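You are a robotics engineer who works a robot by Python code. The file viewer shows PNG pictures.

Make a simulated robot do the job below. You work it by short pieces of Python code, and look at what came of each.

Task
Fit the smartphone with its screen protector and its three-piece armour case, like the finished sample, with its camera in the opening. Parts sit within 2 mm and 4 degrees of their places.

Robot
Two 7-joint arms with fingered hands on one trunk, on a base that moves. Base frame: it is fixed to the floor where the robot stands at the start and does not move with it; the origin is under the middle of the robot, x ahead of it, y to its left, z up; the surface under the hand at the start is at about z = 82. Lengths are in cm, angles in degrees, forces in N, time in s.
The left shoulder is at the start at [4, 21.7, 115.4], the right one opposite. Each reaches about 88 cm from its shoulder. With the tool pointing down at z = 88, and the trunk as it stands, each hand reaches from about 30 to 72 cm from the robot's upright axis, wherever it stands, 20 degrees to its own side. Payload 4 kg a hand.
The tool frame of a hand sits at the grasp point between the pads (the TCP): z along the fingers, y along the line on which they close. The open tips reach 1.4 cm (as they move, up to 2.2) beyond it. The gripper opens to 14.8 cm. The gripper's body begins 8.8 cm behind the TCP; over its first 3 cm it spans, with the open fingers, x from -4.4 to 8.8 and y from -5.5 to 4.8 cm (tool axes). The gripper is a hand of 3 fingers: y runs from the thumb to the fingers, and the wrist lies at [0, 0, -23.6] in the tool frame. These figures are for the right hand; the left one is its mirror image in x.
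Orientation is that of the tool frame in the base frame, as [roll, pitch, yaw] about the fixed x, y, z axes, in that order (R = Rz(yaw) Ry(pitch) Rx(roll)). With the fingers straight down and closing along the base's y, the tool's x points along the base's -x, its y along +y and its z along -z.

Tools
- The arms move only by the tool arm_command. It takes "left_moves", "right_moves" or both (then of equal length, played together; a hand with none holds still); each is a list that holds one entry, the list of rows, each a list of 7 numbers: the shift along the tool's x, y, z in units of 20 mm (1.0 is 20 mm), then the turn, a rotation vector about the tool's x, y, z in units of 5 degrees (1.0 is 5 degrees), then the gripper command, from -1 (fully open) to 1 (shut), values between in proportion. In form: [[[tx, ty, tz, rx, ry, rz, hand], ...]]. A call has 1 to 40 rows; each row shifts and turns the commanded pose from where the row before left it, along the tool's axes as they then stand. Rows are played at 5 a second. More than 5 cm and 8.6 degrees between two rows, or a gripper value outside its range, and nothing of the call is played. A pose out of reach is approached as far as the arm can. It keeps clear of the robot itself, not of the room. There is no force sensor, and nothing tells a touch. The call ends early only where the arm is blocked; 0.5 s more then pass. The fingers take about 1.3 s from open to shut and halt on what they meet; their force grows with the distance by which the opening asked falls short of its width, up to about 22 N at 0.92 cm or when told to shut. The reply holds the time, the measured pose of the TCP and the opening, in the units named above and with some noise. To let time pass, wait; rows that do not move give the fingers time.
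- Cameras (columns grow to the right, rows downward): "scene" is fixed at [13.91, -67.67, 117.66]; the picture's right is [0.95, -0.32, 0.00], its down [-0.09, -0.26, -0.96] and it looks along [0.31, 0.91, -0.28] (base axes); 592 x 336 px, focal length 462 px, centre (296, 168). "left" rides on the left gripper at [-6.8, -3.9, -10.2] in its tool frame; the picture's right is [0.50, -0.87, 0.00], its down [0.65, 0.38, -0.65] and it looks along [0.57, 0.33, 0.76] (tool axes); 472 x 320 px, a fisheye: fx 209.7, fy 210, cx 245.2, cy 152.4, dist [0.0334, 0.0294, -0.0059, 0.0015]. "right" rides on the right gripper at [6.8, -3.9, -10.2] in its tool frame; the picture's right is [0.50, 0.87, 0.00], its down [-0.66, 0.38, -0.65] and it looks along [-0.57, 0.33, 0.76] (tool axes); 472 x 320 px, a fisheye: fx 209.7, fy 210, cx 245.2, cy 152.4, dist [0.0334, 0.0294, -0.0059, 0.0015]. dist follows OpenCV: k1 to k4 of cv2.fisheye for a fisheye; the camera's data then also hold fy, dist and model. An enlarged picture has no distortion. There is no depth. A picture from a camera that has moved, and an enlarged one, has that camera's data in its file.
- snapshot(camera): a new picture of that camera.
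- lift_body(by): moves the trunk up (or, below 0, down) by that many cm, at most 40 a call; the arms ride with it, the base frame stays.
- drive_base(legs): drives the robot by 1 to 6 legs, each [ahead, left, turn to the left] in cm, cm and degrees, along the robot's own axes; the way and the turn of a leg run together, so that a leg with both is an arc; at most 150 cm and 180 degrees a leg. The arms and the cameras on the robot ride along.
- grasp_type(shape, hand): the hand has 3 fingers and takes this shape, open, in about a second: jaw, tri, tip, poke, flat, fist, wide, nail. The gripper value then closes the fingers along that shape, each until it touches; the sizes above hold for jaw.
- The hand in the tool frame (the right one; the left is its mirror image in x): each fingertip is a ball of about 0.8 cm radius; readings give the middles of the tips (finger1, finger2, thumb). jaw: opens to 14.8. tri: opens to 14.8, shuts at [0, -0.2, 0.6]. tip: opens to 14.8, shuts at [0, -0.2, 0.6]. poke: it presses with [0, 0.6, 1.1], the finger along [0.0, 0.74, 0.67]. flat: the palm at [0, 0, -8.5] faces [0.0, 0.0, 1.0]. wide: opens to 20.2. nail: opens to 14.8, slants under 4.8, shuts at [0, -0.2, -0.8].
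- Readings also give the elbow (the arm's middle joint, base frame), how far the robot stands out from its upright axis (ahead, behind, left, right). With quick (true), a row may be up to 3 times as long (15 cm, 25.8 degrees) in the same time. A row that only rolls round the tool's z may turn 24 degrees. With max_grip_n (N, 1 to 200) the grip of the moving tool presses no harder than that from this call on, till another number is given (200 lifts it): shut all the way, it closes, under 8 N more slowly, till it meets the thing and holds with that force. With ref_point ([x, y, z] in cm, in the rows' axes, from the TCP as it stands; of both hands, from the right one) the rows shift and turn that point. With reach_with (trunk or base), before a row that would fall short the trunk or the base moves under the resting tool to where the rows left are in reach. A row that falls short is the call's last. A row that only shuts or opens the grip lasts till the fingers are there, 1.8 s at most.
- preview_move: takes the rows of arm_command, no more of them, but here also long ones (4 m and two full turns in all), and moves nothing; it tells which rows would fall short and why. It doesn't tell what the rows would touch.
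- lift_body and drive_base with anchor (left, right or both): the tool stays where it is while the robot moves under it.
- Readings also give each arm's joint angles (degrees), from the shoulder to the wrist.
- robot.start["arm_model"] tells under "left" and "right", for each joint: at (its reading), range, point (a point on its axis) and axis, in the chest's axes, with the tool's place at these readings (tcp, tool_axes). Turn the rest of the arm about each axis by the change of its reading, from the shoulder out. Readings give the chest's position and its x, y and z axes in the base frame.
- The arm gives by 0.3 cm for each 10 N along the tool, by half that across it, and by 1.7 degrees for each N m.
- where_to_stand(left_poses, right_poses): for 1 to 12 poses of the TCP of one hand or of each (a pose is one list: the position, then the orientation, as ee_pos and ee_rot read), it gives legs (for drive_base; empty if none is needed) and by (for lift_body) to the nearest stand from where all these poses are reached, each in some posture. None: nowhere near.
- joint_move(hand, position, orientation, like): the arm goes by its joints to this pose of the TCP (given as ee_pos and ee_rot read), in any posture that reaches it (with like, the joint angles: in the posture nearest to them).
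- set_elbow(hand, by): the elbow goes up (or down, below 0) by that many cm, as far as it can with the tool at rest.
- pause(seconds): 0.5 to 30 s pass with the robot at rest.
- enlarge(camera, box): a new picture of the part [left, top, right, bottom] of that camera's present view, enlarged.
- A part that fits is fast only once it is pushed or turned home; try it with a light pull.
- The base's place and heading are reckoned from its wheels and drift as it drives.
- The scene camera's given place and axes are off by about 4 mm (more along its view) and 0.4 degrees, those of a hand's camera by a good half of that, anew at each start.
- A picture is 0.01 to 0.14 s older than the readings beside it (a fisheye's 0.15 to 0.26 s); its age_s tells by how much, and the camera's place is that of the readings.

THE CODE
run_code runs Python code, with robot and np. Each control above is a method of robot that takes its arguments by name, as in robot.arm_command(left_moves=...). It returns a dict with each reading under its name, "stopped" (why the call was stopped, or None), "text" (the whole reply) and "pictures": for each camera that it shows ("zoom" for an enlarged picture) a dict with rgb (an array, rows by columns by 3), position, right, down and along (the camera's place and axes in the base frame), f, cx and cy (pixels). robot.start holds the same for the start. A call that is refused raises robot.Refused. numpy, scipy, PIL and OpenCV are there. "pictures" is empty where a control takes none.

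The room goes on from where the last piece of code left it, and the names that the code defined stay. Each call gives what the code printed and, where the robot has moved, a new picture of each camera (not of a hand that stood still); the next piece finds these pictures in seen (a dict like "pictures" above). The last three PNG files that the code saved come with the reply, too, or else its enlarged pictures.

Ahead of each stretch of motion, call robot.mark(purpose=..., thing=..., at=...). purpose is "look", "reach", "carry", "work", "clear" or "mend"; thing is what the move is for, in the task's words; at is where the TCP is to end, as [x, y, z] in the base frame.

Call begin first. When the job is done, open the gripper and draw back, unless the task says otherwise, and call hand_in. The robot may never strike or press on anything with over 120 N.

Request:
begin()

```text
The code runs in /workdir/runs/start0.
clock: 0.0
left_ee_pos: [39.25, 22.43, 108.79]
left_ee_rot: [-180.0, -0.1, -179.8]
left_opening: 14.8
left_shape: jaw
left_fingertips: [[-7.11, 4.18, 0.57], [7.08, 4.15, 0.61], [-0.03, -8.18, 0.62]]
left_joint angles: [109.6, 48.9, -81.1, 118.4, -114.4, 130.9, -64.0]
left_elbow: [28.58, 47.12, 124.66]
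right_ee_pos: [35.29, -14.95, 115.33]
right_ee_rot: [179.9, 0.0, 179.9]
right_opening: 14.78
right_shape: jaw
right_fingertips: [[7.11, 4.06, 0.55], [-7.09, 4.03, 0.55], [-0.01, -8.19, 0.59]]
right_joint angles: [114.4, 36.2, -72.1, 117.1, -108.5, 137.5, 127.4]
right_elbow: [32.08, -41.07, 129.42]
trunk travel left (down, up): [-32.5, 18.1]
robot x, y, heading: [0.06, -0.35, 0.1]
stands out: [48.8, 27.6, 54.1, 48.0]
chest position: [0.52, 0.08, 115.39]
chest axes: [[1.0, 0.0, -0.004], [0.0, 1.0, -0.0003], [0.004, 0.0003, 1.0]]
at 0 s; pictures: scene, right, left
```

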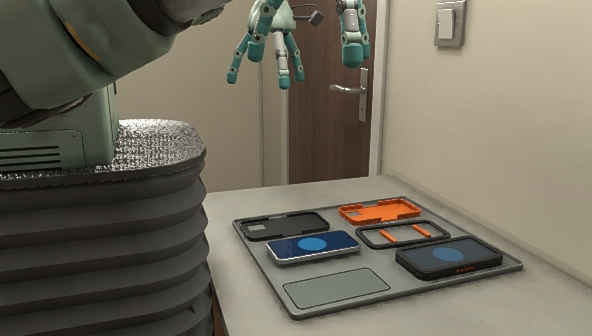

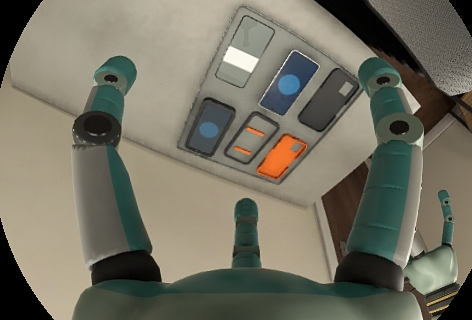

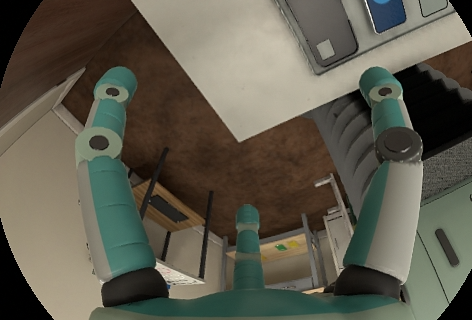

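```python
print(robot.start.keys())
print(robot.start['text'])
for k,v in robot.start['pictures'].items():
    print(k,{a:(b if a!='rgb' else b.shape) for a,b in v.items()})
from PIL import Image
def save(p,name,scale=1):
    im=Image.fromarray(np.asarray(p['rgb']).astype(np.uint8))
    if scale!=1: im=im.resize((int(im.width*scale),int(im.height*scale)),Image.LANCZOS)
    im.save(name)
r=robot.enlarge(camera='scene',box=[220,180,540,336])
print(r['text']); z=r['pictures']['zoom']; print({a:(b if a!='rgb' else b.shape) for a,b in z.items()})
save(z,'a.png')
r=robot.enlarge(camera='right',box=[160,0,380,200])
z=r['pictures']['zoom']; print({a:(b if a!='rgb' else b.shape) for a,b in z.items()})
save(z,'b.png')
```

```text
dict_keys(['stopped', 'text', 'clock', 'left_ee_pos', 'left_ee_rot', 'left_opening', 'left_shape', 'left_fingertips', 'left_joint angles', 'left_elbow', 'right_ee_pos', 'right_ee_rot', 'right_opening', 'right_shape', 'right_fingertips', 'right_joint angles', 'right_elbow', 'trunk travel left (down, up)', 'robot x, y, heading', 'stands out', 'chest position', 'chest axes', 'pictures', 'arm_model'])
clock: 0.0
left_ee_pos: [39.25, 22.43, 108.79]
left_ee_rot: [-180.0, -0.1, -179.8]
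left_opening: 14.8
left_shape: jaw
left_fingertips: [[-7.11, 4.18, 0.57], [7.08, 4.15, 0.61], [-0.03, -8.18, 0.62]]
left_joint angles: [109.6, 48.9, -81.1, 118.4, -114.4, 130.9, -64.0]
left_elbow: [28.58, 47.12, 124.66]
right_ee_pos: [35.29, -14.95, 115.33]
right_ee_rot: [179.9, 0.0, 179.9]
right_opening: 14.78
right_shape: jaw
right_fingertips: [[7.11, 4.06, 0.55], [-7.09, 4.03, 0.55], [-0.01, -8.19, 0.59]]
right_joint angles: [114.4, 36.2, -72.1, 117.1, -108.5, 137.5, 127.4]
right_elbow: [32.08, -41.07, 129.42]
trunk travel left (down, up): [-32.5, 18.1]
robot x, y, heading: [0.06, -0.35, 0.1]
stands out: [48.8, 27.6, 54.1, 48.0]
chest position: [0.52, 0.08, 115.39]
chest axes: [[1.0, 0.0, -0.004], [0.0, 1.0, -0.0003], [0.004, 0.0003, 1.0]]
scene {'position': array([ 13.91, -67.67, 117.66]), 'right': array([ 0.948 , -0.3183,  0.    ]), 'down': array([-0.0877, -0.2612, -0.9613]), 'along': array([ 0.306 ,  0.9113, -0.2755]), 'f': 461.6, 'cx': 296.0, 'cy': 168.0, 'age_s': 0.029, 'rgb': (336, 592, 3)}
right {'position': array([ 28.47, -18.97, 125.66]), 'right': array([-0.497 ,  0.8678,  0.0016]), 'down': array([0.6567, 0.3749, 0.6543]), 'along': array([ 0.5672,  0.3263, -0.7561]), 'f': 209.7, 'cx': 245.2, 'cy': 152.4, 'fy': 210.0, 'dist': array([ 0.0334,  0.0294, -0.0059,  0.0015]), 'model': 'fisheye', 'age_s': 0.212, 'rgb': (320, 472, 3)}
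left {'position': array([ 46.2 ,  18.53, 119.04]), 'right': array([-0.4965, -0.868 ,  0.0013]), 'down': array([-0.6566,  0.3765,  0.6535]), 'along': array([-0.5678,  0.3237, -0.7569]), 'f': 209.7, 'cx': 245.2, 'cy': 152.4, 'fy': 210.0, 'dist': array([ 0.0334,  0.0294, -0.0059,  0.0015]), 'model': 'fisheye', 'age_s': 0.198, 'rgb': (320, 472, 3)}
1.85 times; it has an f, cx and cy of its own
{'position': array([ 13.91, -67.67, 117.66]), 'right': array([ 0.948 , -0.3183,  0.    ]), 'down': array([-0.0877, -0.2612, -0.9613]), 'along': array([ 0.306 ,  0.9113, -0.2755]), 'f': 853.9, 'cx': 140.6, 'cy': 25.2, 'age_s': 0.029, 'rgb': (336, 592, 3)}
{'position': array([ 28.47, -18.97, 125.66]), 'right': array([-0.497 ,  0.8678,  0.0016]), 'down': array([0.6567, 0.3749, 0.6543]), 'along': array([ 0.5672,  0.3263, -0.7561]), 'f': 339.8, 'cx': 172.5, 'cy': 360.2, 'age_s': 0.212, 'rgb': (472, 472, 3)}
at 0 s; pictures: a.png, b.png
```

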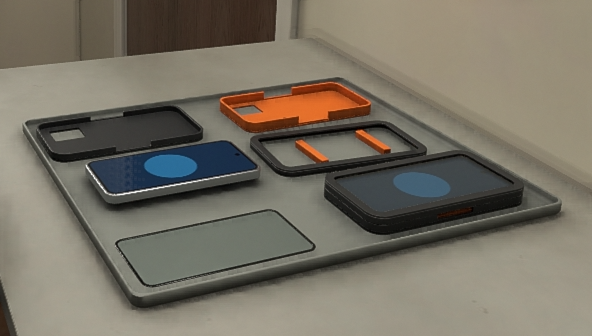

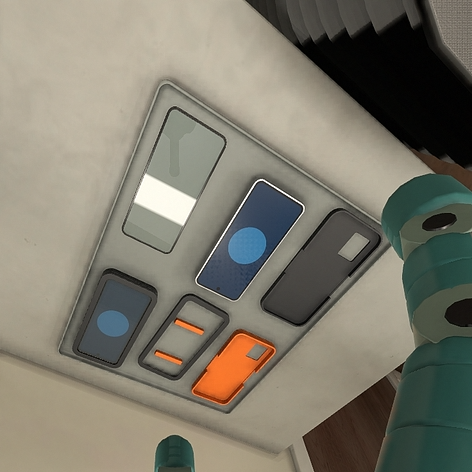

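```python
def Z(cam,box):
    return robot.enlarge(camera=cam,box=box)['pictures']['zoom']
S={}
S['sample']=Z('scene',[390,225,510,293])
S['frame']=Z('scene',[345,205,460,265])
S['orange']=Z('scene',[330,185,430,240])
save(S['sample'],'a.png',2);save(S['frame'],'b.png',2);save(S['orange'],'c.png',2)
```

```text
at 0 s; pictures: a.png, b.png, c.png
```

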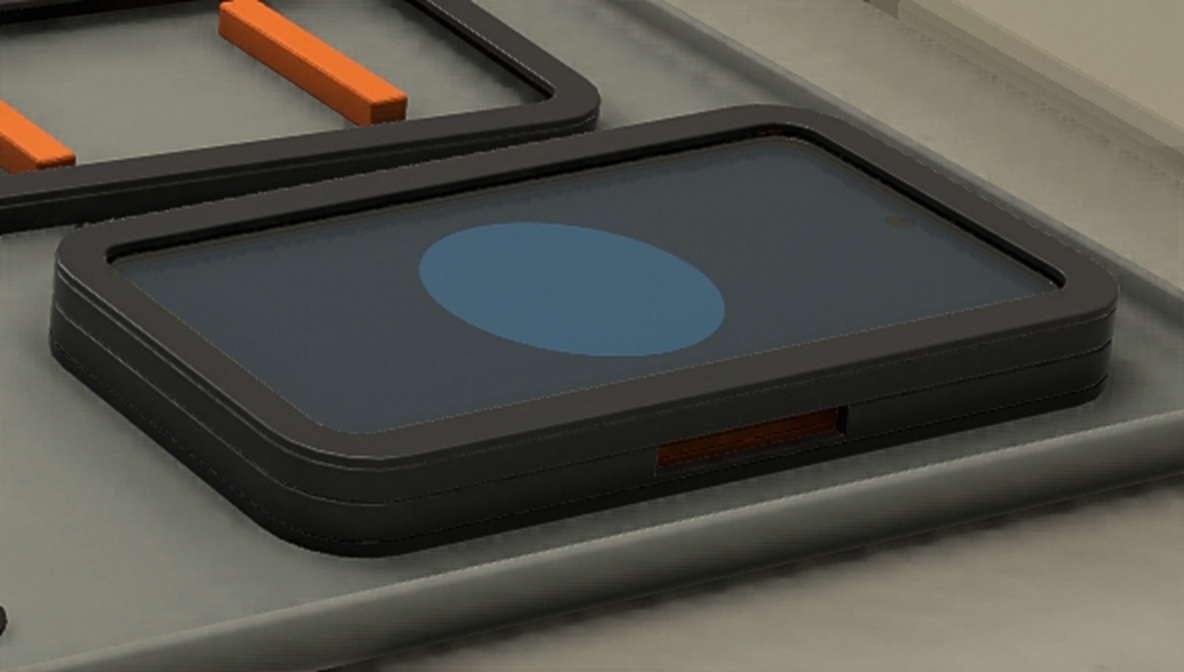

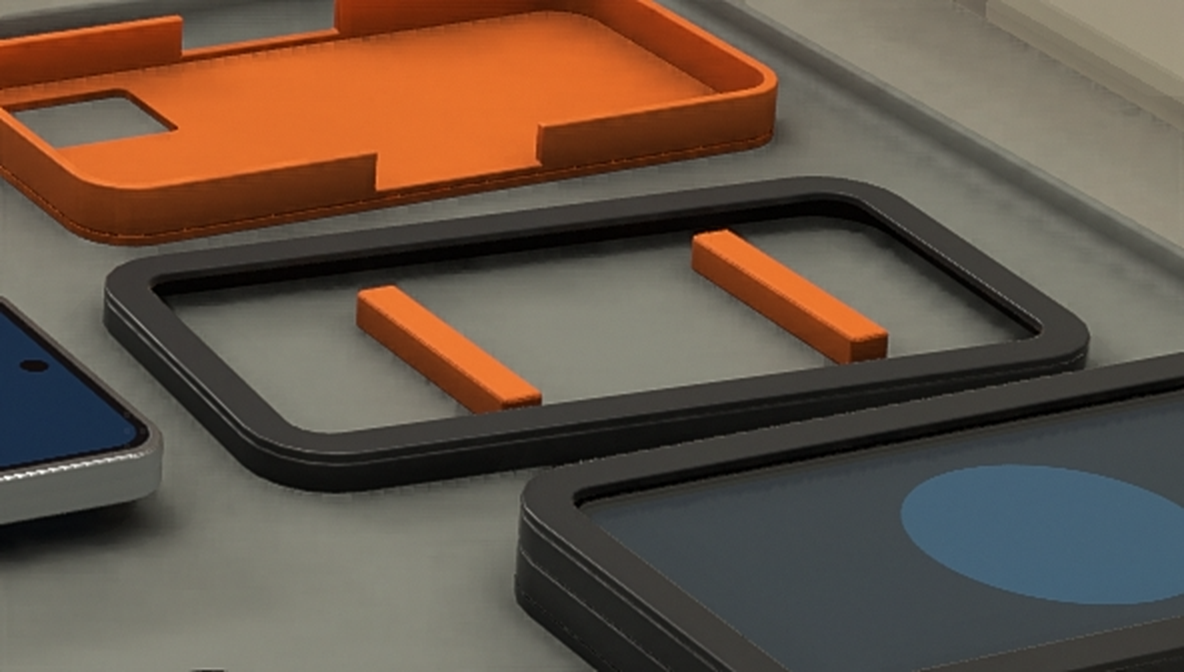

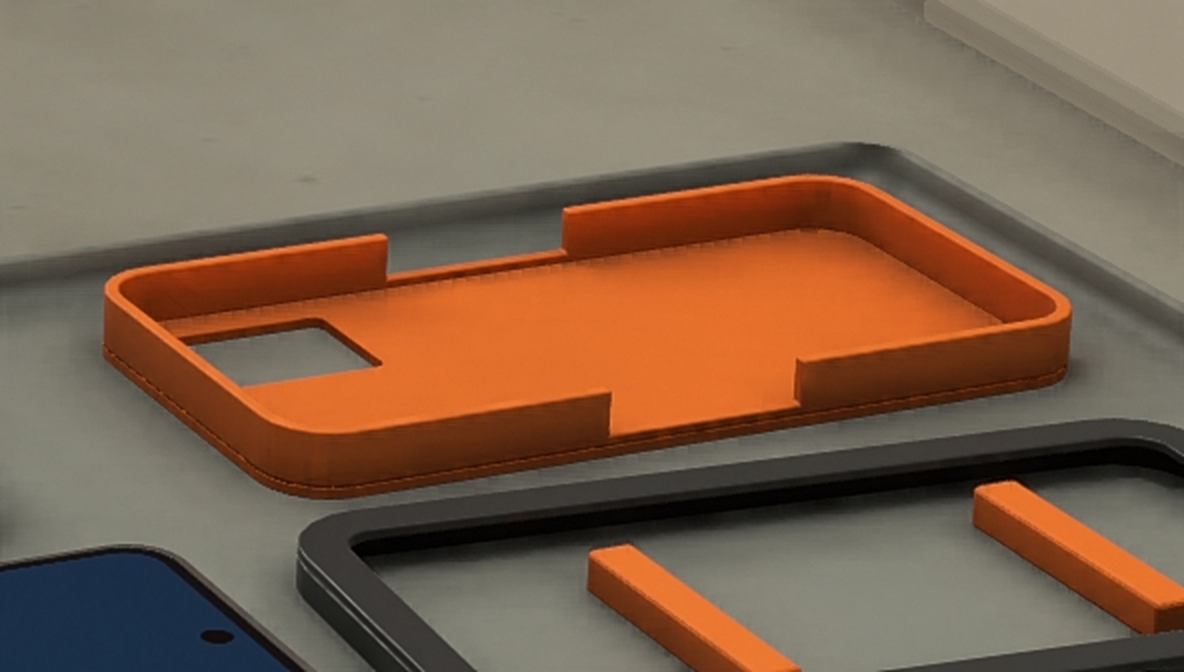

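```python
S['black']=Z('scene',[232,195,337,255])
S['phone']=Z('scene',[260,218,368,278])
S['prot']=Z('scene',[275,255,400,322])
save(S['black'],'a.png',2);save(S['phone'],'b.png',2);save(S['prot'],'c.png',2)
```

```text
at 0 s; pictures: a.png, b.png, c.png
```

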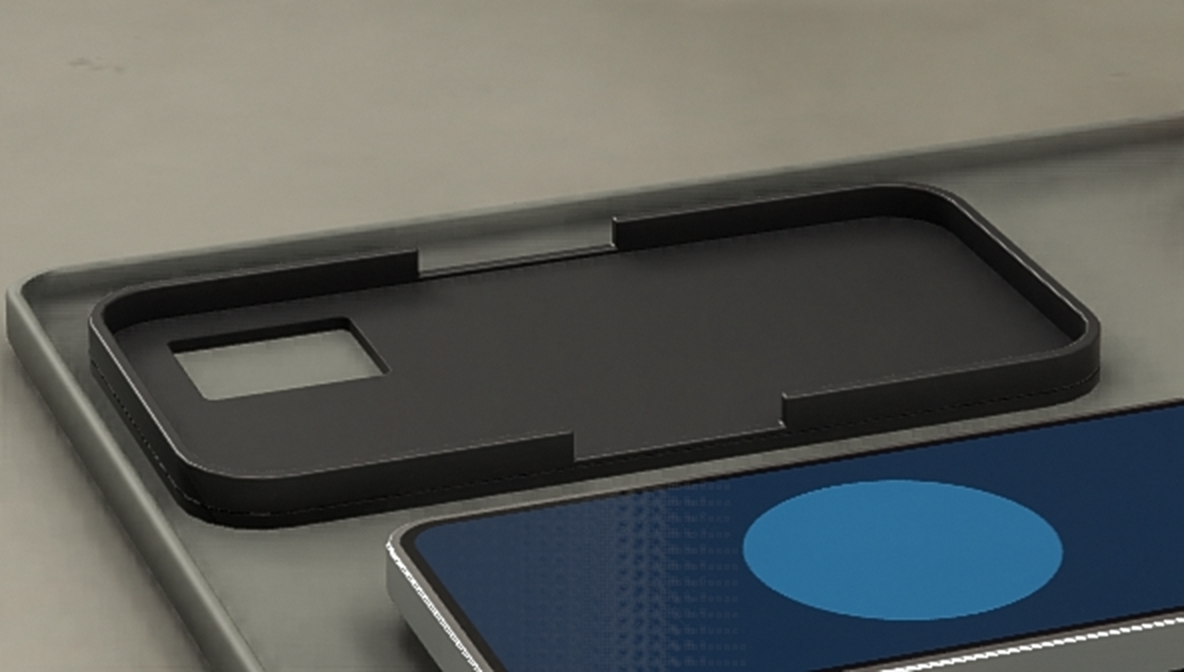

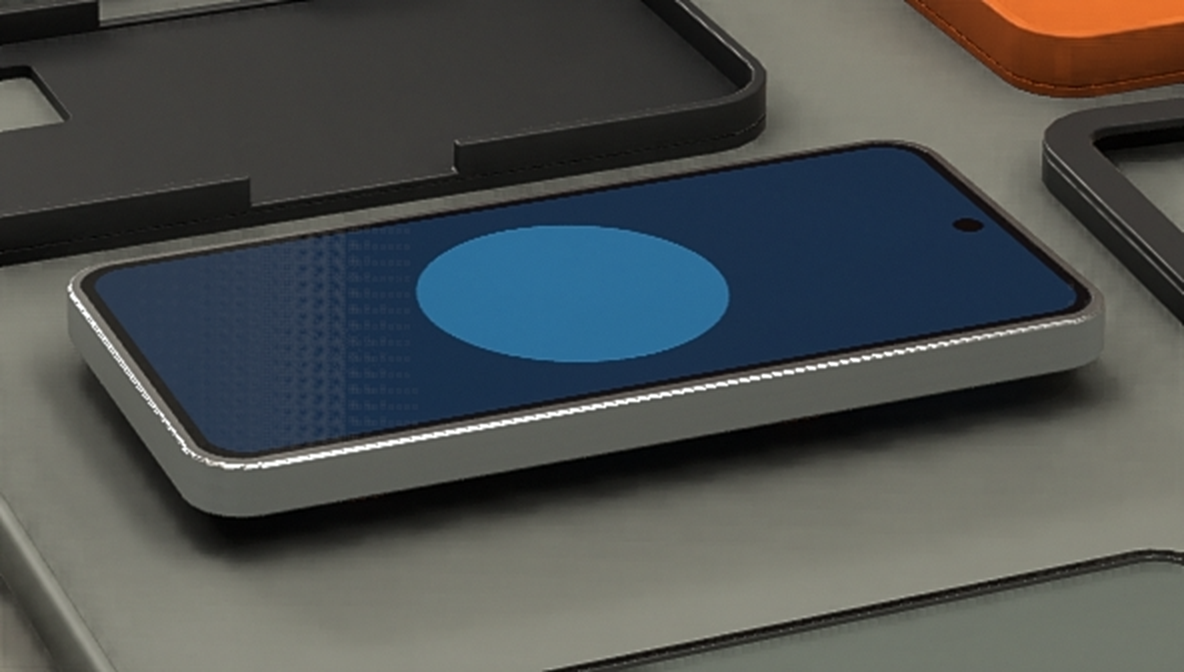

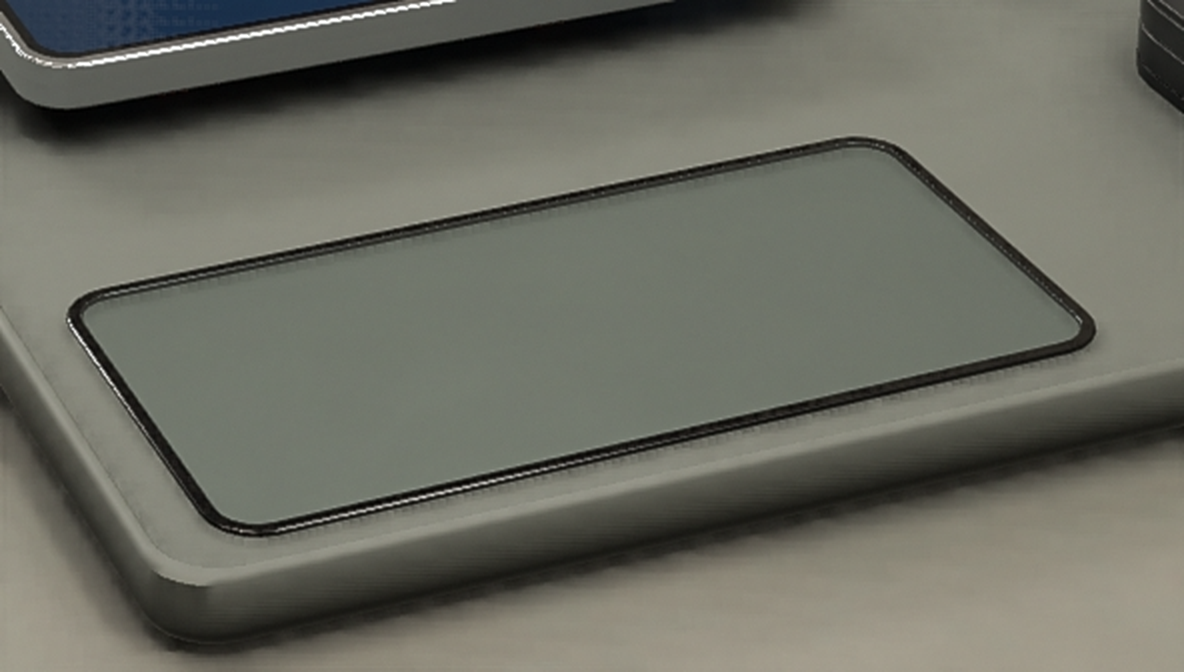

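```python
R0={}
R0['prot']=Z('right',[205,8,290,93])
R0['phone']=Z('right',[250,42,330,122])
R0['frame']=Z('right',[212,100,292,180])
save(R0['prot'],'a.png',2);save(R0['phone'],'b.png',2);save(R0['frame'],'c.png',2)
for k,z in R0.items(): print({a:(b if a!='rgb' else b.shape) for a,b in z.items()})
```

```text
{'position': array([ 28.47, -18.97, 125.66]), 'right': array([-0.497 ,  0.8678,  0.0016]), 'down': array([0.6567, 0.3749, 0.6543]), 'along': array([ 0.5672,  0.3263, -0.7561]), 'f': 906.0, 'cx': 224.0, 'cy': 734.2, 'age_s': 0.212, 'rgb': (472, 472, 3)}
{'position': array([ 28.47, -18.97, 125.66]), 'right': array([-0.497 ,  0.8678,  0.0016]), 'down': array([0.6567, 0.3749, 0.6543]), 'along': array([ 0.5672,  0.3263, -0.7561]), 'f': 1030.5, 'cx': -15.5, 'cy': 621.9, 'age_s': 0.212, 'rgb': (472, 472, 3)}
{'position': array([ 28.47, -18.97, 125.66]), 'right': array([-0.497 ,  0.8678,  0.0016]), 'down': array([0.6567, 0.3749, 0.6543]), 'along': array([ 0.5672,  0.3263, -0.7561]), 'f': 1199.9, 'cx': 194.9, 'cy': 310.3, 'age_s': 0.212, 'rgb': (472, 472, 3)}
at 0 s; pictures: a.png, b.png, c.png
```

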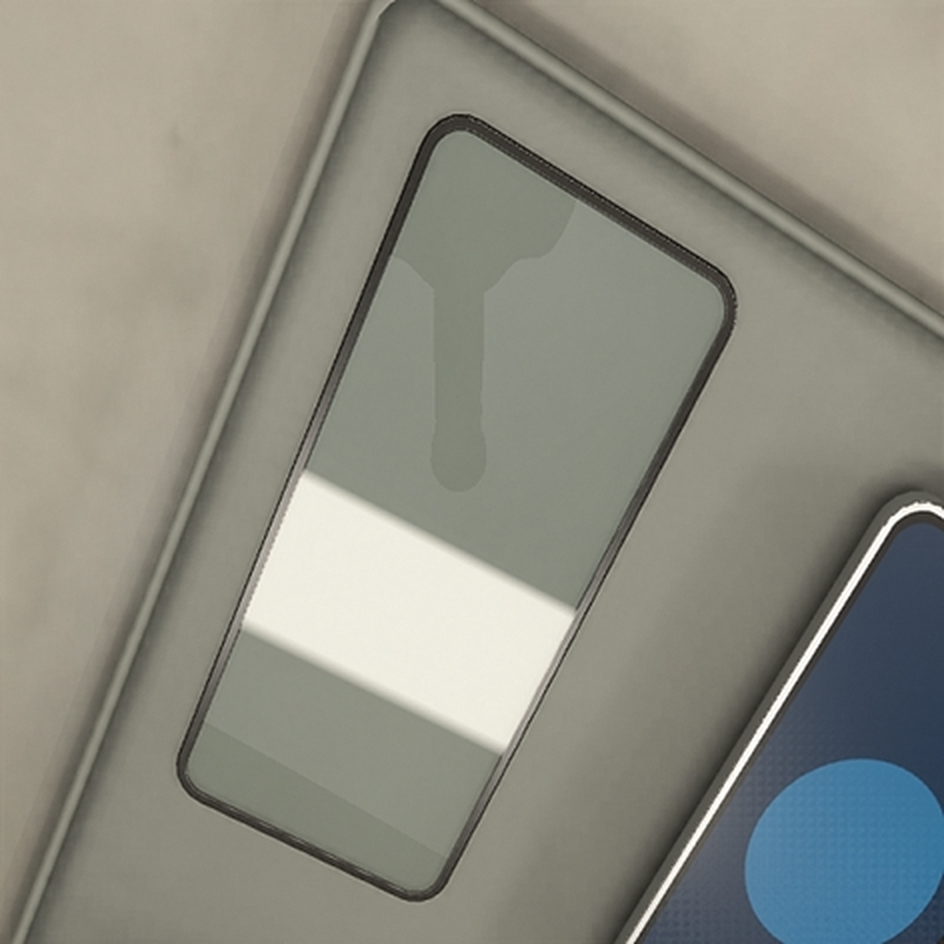

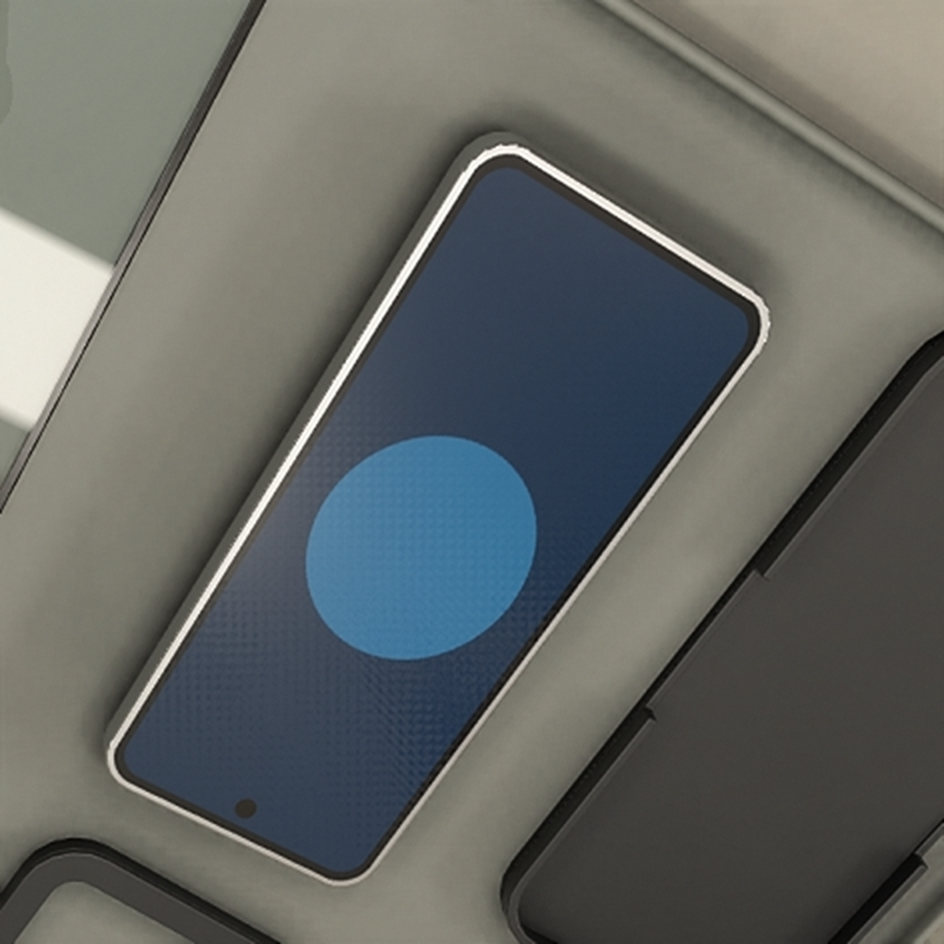

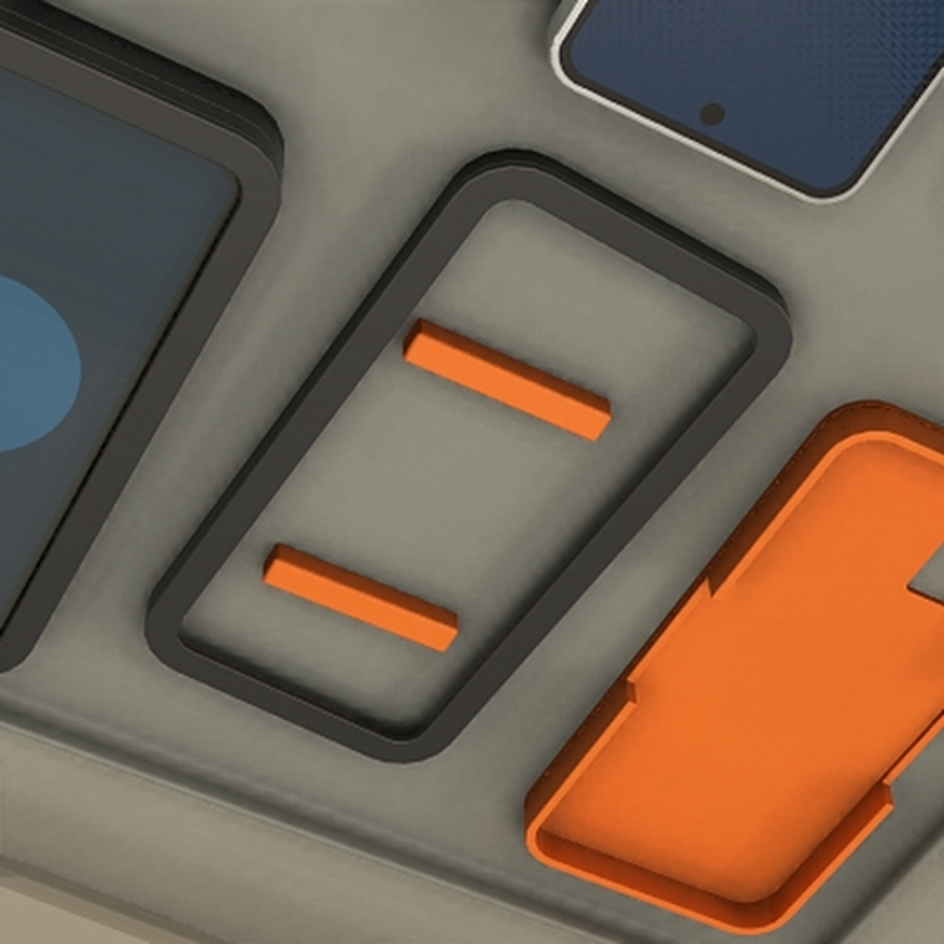

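```python
R0['black']=Z('right',[290,58,370,138])
R0['orange']=Z('right',[245,118,325,198])
R0['sample']=Z('right',[170,88,250,168])
save(R0['black'],'a.png',2);save(R0['orange'],'b.png',2);save(R0['sample'],'c.png',2)
print(robot.start['arm_model'])
```

```text
{'left': {'at': [109.65, 48.89, -81.1, 118.44, -114.43, 130.88, -63.98], 'range': [[-66.0, 170.0], [-23.0, 147.0], [-147.0, 147.0], [2.0, 144.0], [-164.0, 164.0], [-164.0, 164.0], [-172.0, 172.0]], 'point': [[3.53, 14.6, 0.1], [3.53, 21.62, 0.1], [10.31, 29.87, 2.56], [28.06, 47.18, 9.48], [33.07, 39.98, 12.8], [38.26, 22.41, 17.41], [38.29, 22.4, 11.91]], 'axis': [[0.0, -1.0, -0.0003], [-0.34, -0.0003, 0.9404], [-0.6183, -0.7534, -0.2238], [0.4455, -0.1014, -0.8895], [-0.275, 0.9301, -0.2437], [0.3746, 0.7799, 0.5014], [-0.0063, 0.0015, 1.0]], 'slides': [False, False, False, False, False, False, False], 'tcp': [38.41, 22.37, -6.16], 'tool_axes': [[-1.0, -0.0026, -0.0062], [-0.0026, 1.0, -0.0015], [0.0063, -0.0015, -1.0]]}, 'right': {'at': [114.37, 36.22, -72.14, 117.08, -108.5, 137.46, 127.43], 'range': [[-66.0, 170.0], [-23.0, 147.0], [-147.0, 147.0], [2.0, 144.0], [-164.0, 164.0], [-164.0, 164.0], [-172.0, 172.0]], 'point': [[3.53, -14.68, 0.09], [3.53, -21.7, 0.09], [11.57, -28.17, 3.77], [31.48, -40.97, 13.89], [34.04, -33.04, 18.19], [34.18, -15.04, 23.94], [34.22, -15.03, 18.44]], 'axis': [[0.0, -1.0, -0.0003], [0.4162, 0.0003, -0.9093], [0.7335, -0.591, 0.3356], [-0.5609, -0.2476, 0.79], [0.0078, 0.9526, 0.3041], [-0.5218, 0.6896, -0.5021], [0.0062, 0.0019, -1.0]], 'slides': [False, False, False, False, False, False, False], 'tcp': [34.33, -15.0, 0.37], 'tool_axes': [[-1.0, 0.0021, -0.0062], [0.002, 1.0, 0.0019], [0.0062, 0.0019, -1.0]]}}
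at 0 s; pictures: a.png, b.png, c.png
```

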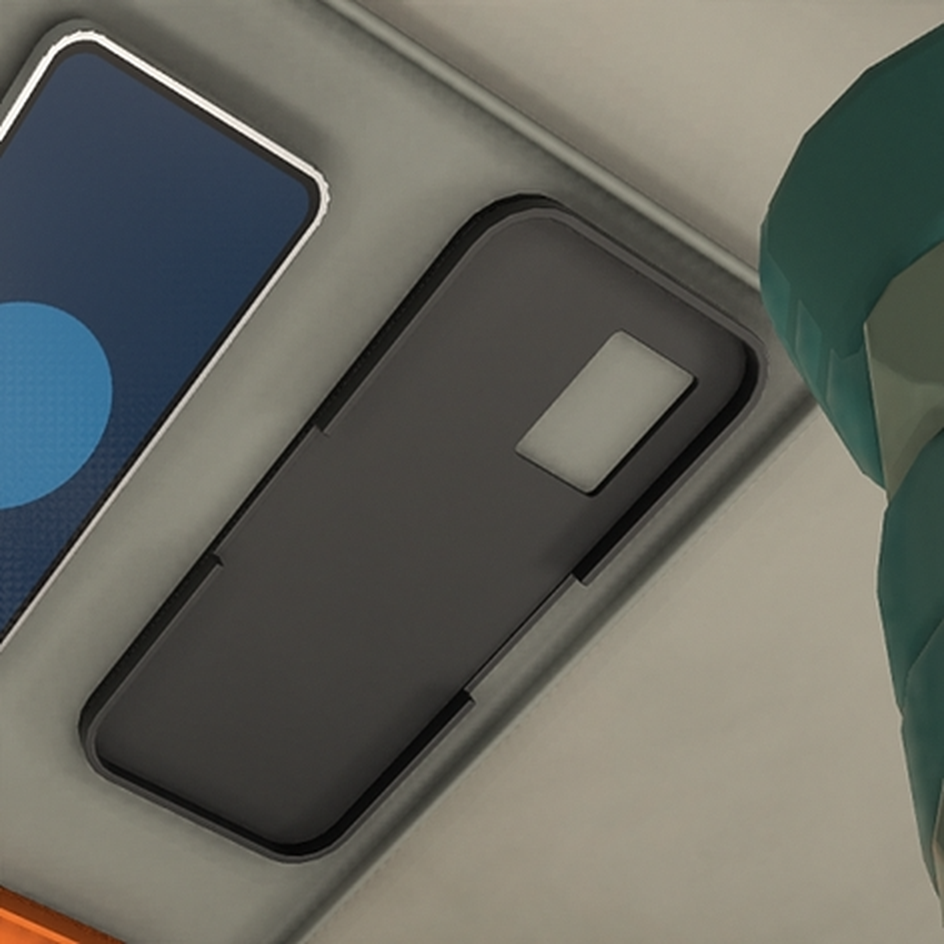

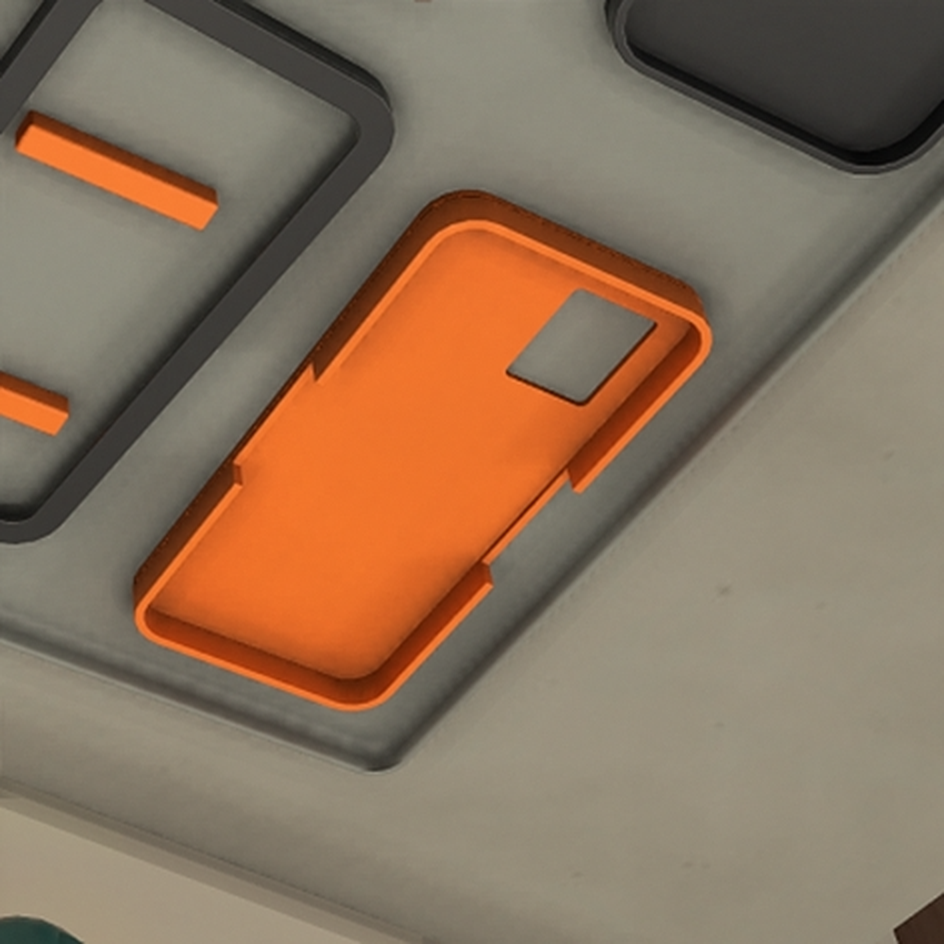

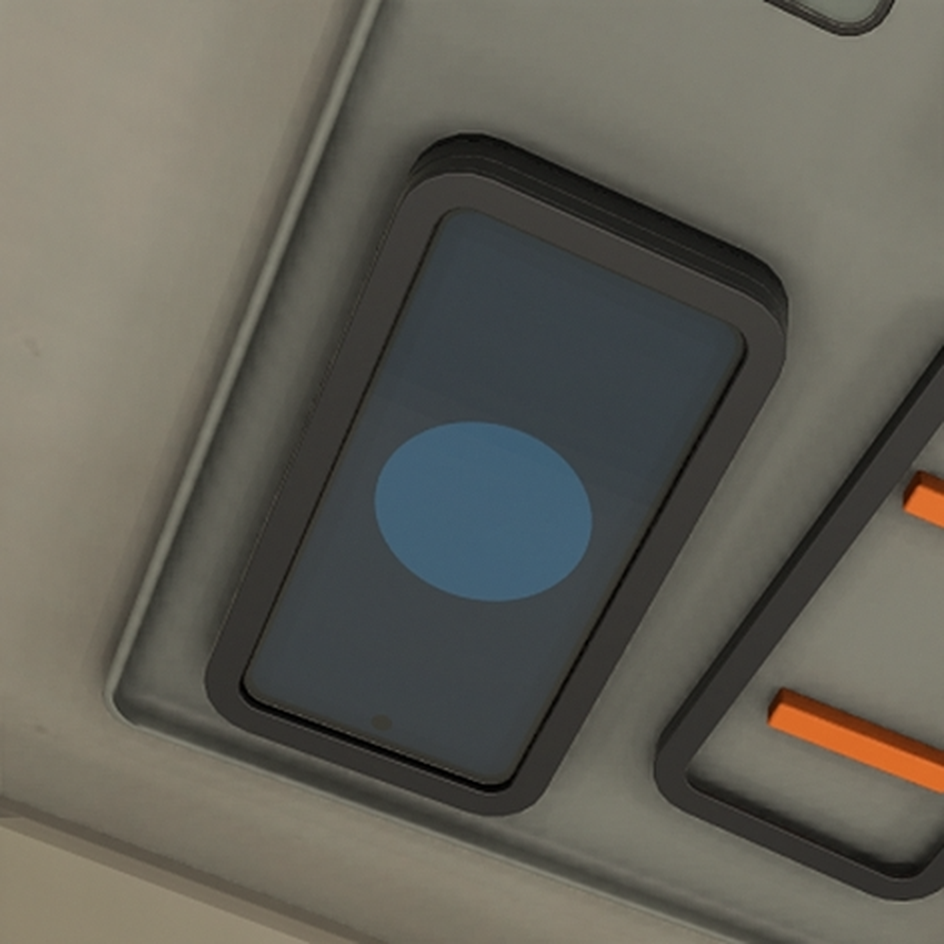

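```python
import cv2, pickle
from scipy.spatial.transform import Rotation as Rot
from scipy.optimize import least_squares
from scipy import ndimage as ndi
np.set_printoptions(precision=3,suppress=True,linewidth=150)
def camR(p):
    M=np.array([p['right'],p['down'],p['along']],float).T
    U,_,Vt=np.linalg.svd(M); return U@Vt
def ray(p,u,v,s=1):
    # u,v in picture saved at scale s
    u=(u+0.5)/s; v=(v+0.5)/s
    d=camR(p)@np.array([(u-p['cx'])/p['f'],(v-p['cy'])/p['f'],1.0]); return np.array(p['position'],float),d/np.linalg.norm(d)
def tri(rs):
    A=np.zeros((3,3));b=np.zeros(3)
    for o,d in rs:
        M=np.eye(3)-np.outer(d,d);A+=M;b+=M@o
    x=np.linalg.solve(A,b)
    return x,[round(float(np.linalg.norm(np.cross(x-o,d))),3) for o,d in rs]
def onz(p,u,v,z,s=1):
    o,d=ray(p,u,v,s); return o+d*(z-o[2])/d[2]
pairs={'phone cam':(('phone',967,225),('phone',245,808)),
'phone circ':(('phone',573,292),('phone',421,549)),
'sample cam':(('sample',899,221),('sample',381,721)),
'prot c1':(('prot',235,530),('prot',449,118)),
'prot c2':(('prot',1092,338),('prot',182,783)),
'prot c3':(('prot',875,140),('prot',430,897)),
'prot c4':(('prot',75,303),('prot',733,285)),
'bar1 near top -x':(('frame',500,403),('frame',404,354)),
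'bar1 far top -x':(('frame',358,293),('frame',611,417)),
'bar2 near top +x':(('frame',887,333),('frame',263,579)),
'orange notch n -x':(('orange',610,391),('orange',313,376)),
'orange notch n +x':(('orange',800,363),('orange',233,479)),
'orange notch f -x':(('orange',385,235),('orange',579,491)),
'orange notch f +x':(('orange',565,208),('orange',492,586)),
'orange hole':(('orange',381,362),('orange',583,405)),
'black notch n -x':(('black',573,433),('black',316,428)),
'black notch n +x':(('black',786,398),('black',215,559)),
'black notch f -x':(('black',417,250),('black',585,585)),
'black notch f +x':(('black',614,218),('black',474,700)),
'black hole':(('black',389,369),('black',592,495)),
}
for k,(a,b) in pairs.items():
    print(k,*tri([ray(S[a[0]],a[1],a[2],2),ray(R0[b[0]],b[1],b[2],2)]))
```

```text
phone cam [45.102 -2.349 84.737] [0.071, 0.071]
phone circ [38.487 -2.624 84.735] [0.089, 0.089]
sample cam [ 64.325 -12.044  84.414] [0.123, 0.123]
prot c1 [ 31.223 -17.37   83.13 ] [0.105, 0.105]
prot c2 [ 45.177 -16.549  83.019] [0.061, 0.061]
prot c3 [ 44.729 -10.177  83.141] [0.126, 0.126]
prot c4 [ 30.755 -11.205  83.349] [0.138, 0.138]
bar1 near top -x [53.027 -4.302 83.852] [0.211, 0.211]
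bar1 far top -x [52.564  0.321 83.855] [0.092, 0.092]
bar2 near top +x [60.348 -4.039 83.817] [0.118, 0.118]
orange notch n -x [55.177  4.584 84.51 ] [0.125, 0.125]
orange notch n +x [58.809  4.811 84.449] [0.094, 0.094]
orange notch f -x [55.003 12.256 84.485] [0.125, 0.125]
orange notch f +x [58.608 12.429 84.501] [0.1, 0.1]
orange hole [54.615 12.257 82.08 ] [0.511, 0.511]
black notch n -x [35.488  3.951 84.225] [0.032, 0.032]
black notch n +x [39.054  4.143 84.235] [0.069, 0.069]
black notch f -x [35.213 12.285 84.136] [0.056, 0.056]
black notch f +x [38.73  12.255 84.284] [0.069, 0.069]
black hole [34.147 11.791 82.313] [0.448, 0.448]
at 0 s; pictures: none, as the robot has not moved
```

```python
def proj(p,X):
    X=np.atleast_2d(X); c=(X-np.array(p['position']))@camR(p)
    if p.get('model')=='fisheye':
        r=np.hypot(c[:,0],c[:,1]); th=np.arctan2(r,c[:,2]); k=p['dist']
        td=th*(1+k[0]*th**2+k[1]*th**4+k[2]*th**6+k[3]*th**8)
        return np.c_[p['f']*td*c[:,0]/r+p['cx'],p['fy']*td*c[:,1]/r+p['cy']]-0.5
    return np.c_[p['f']*c[:,0]/c[:,2]+p['cx'],p['f']*c[:,1]/c[:,2]+p['cy']]-0.5
def rect(p,z,x0,x1,y0,y1,ppc=50,grid=True,gain=1):
    xs=np.arange(x0,x1,1/ppc); ys=np.arange(y1,y0,-1/ppc)
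    X,Y=np.meshgrid(xs,ys); uv=proj(p,np.c_[X.ravel(),Y.ravel(),np.full(X.size,z)]).astype(np.float32)
    im=cv2.remap(np.asarray(p['rgb']).astype(np.uint8),uv[:,0].reshape(X.shape),uv[:,1].reshape(X.shape),cv2.INTER_CUBIC)
    if gain!=1: im=(255*(im/255.)**(1/gain)).astype(np.uint8)
    if grid:
        for x in range(int(np.ceil(x0)),int(x1)+1):
            u=int(round((x-x0)*ppc)); cv2.line(im,(u,0),(u,8),(255,255,0),1); cv2.putText(im,str(x),(u-8,22),0,0.4,(255,255,0),1)
            for y in range(int(np.ceil(y0)),int(y1)+1):
                v=int(round((y1-y)*ppc)); cv2.circle(im,(u,v),1,(255,255,0),-1)
        for y in range(int(np.ceil(y0)),int(y1)+1):
            v=int(round((y1-y)*ppc)); cv2.putText(im,str(y),(2,v+4),0,0.4,(255,255,0),1)
    return im
zz=Z('right',[160,0,380,200])
Image.fromarray(rect(zz,83.0,26,71,-21,16,26)).save('a.png')
Image.fromarray(np.vstack([rect(R0['prot'],83.1,28,48,-19,-8),rect(S['prot'],83.1,28,48,-19,-8)])).save('b.png')
Image.fromarray(np.vstack([rect(R0['phone'],84.73,28,48,-8,3),rect(S['phone'],84.73,28,48,-8,3)])).save('c.png')
```

```text
at 0 s; pictures: a.png, b.png, c.png
```

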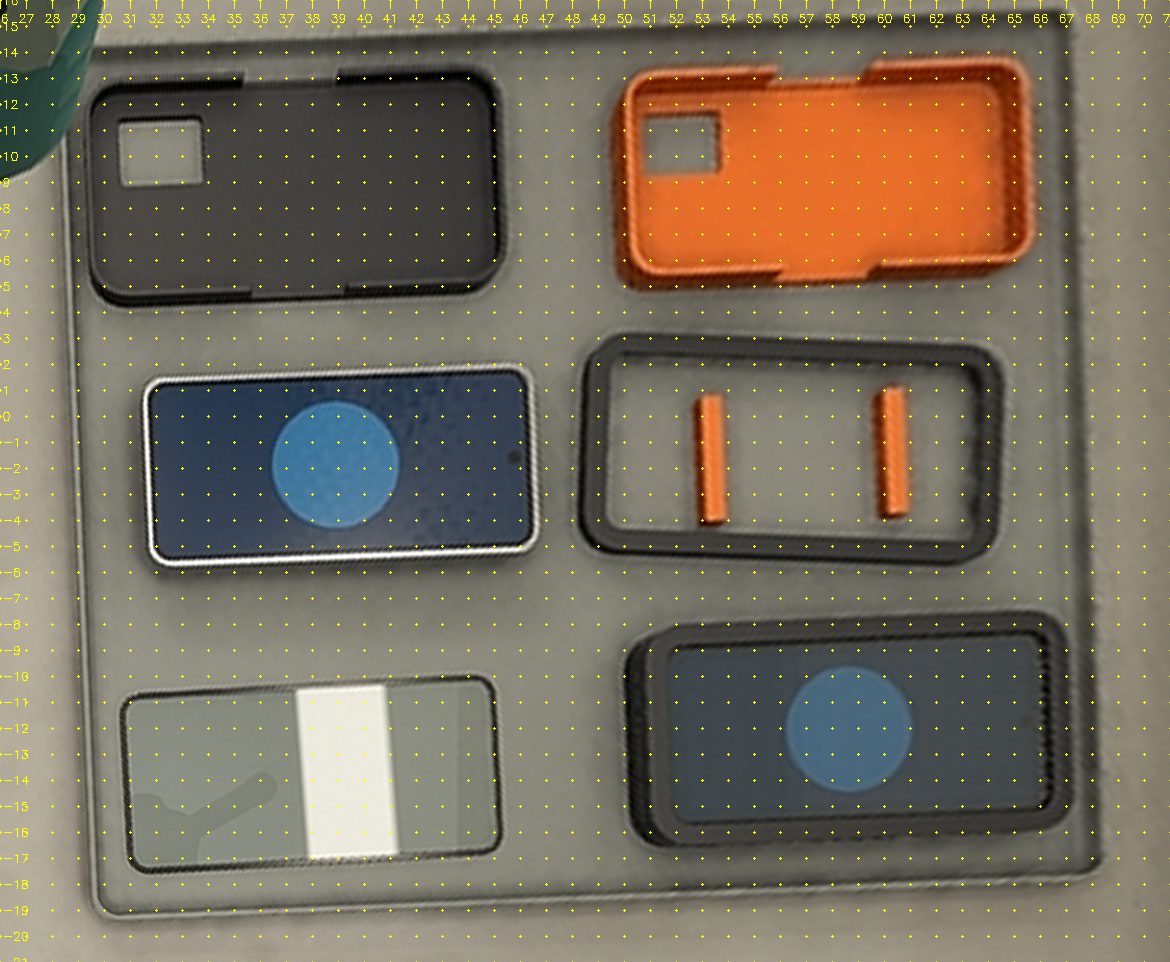

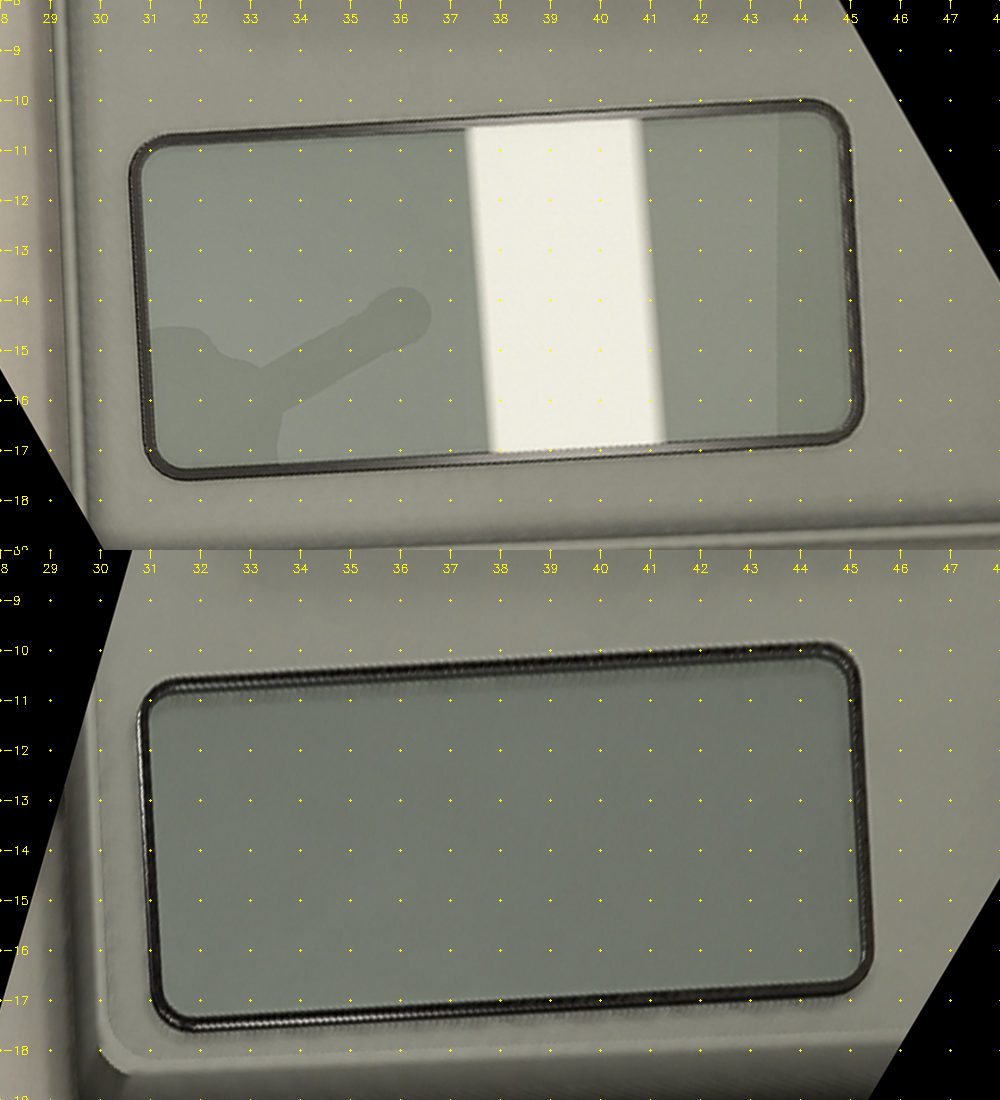

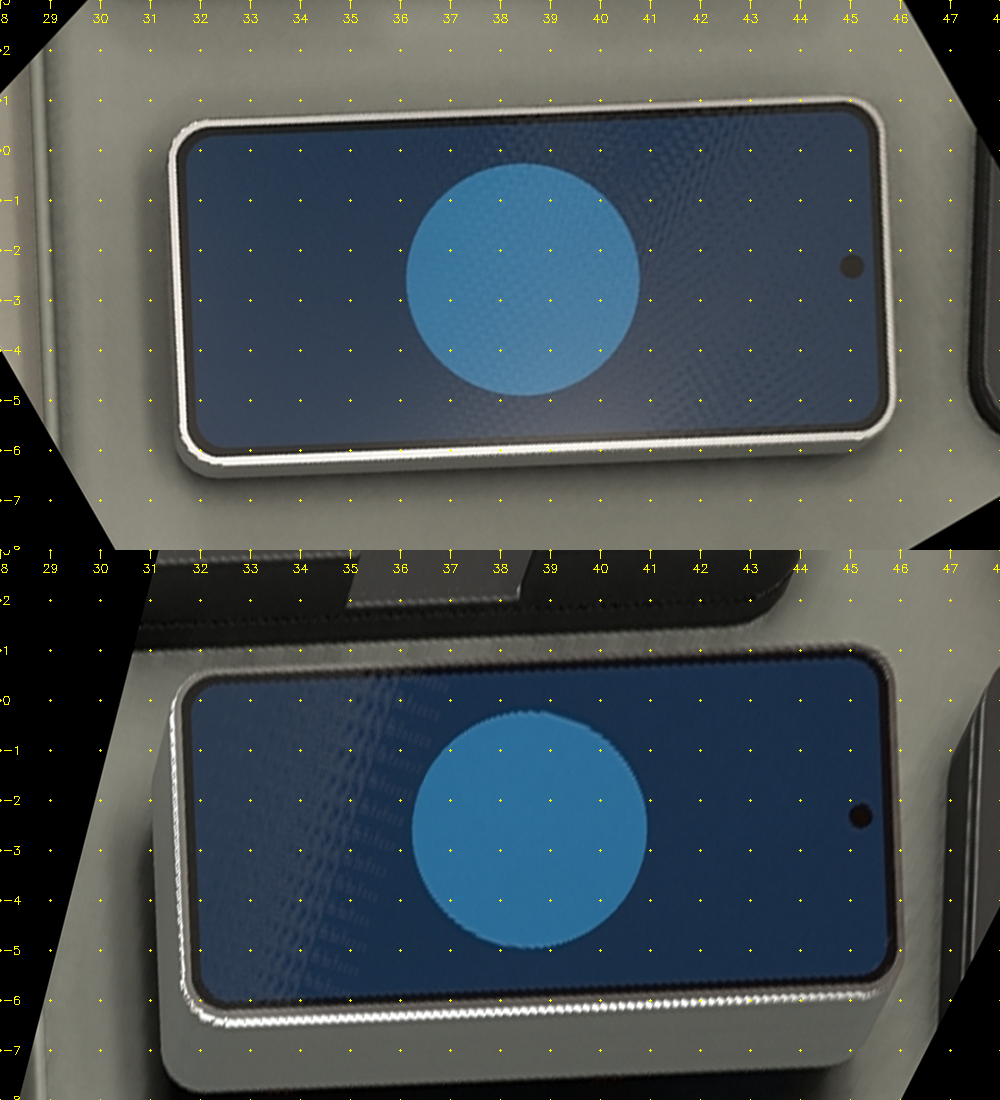

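```python
z1=Z('scene',[280,285,330,320]); save(z1,'a.png',2)
z2=Z('scene',[325,20,385,75]); save(z2,'b.png',2)
z3=Z('scene',[215,0,335,100]); save(z3,'c.png',2)
print(z1['f'],z2['f'],z3['f'])
```

```text
4431.1 2819.8 1550.9
at 0 s; pictures: a.png, b.png, c.png
```

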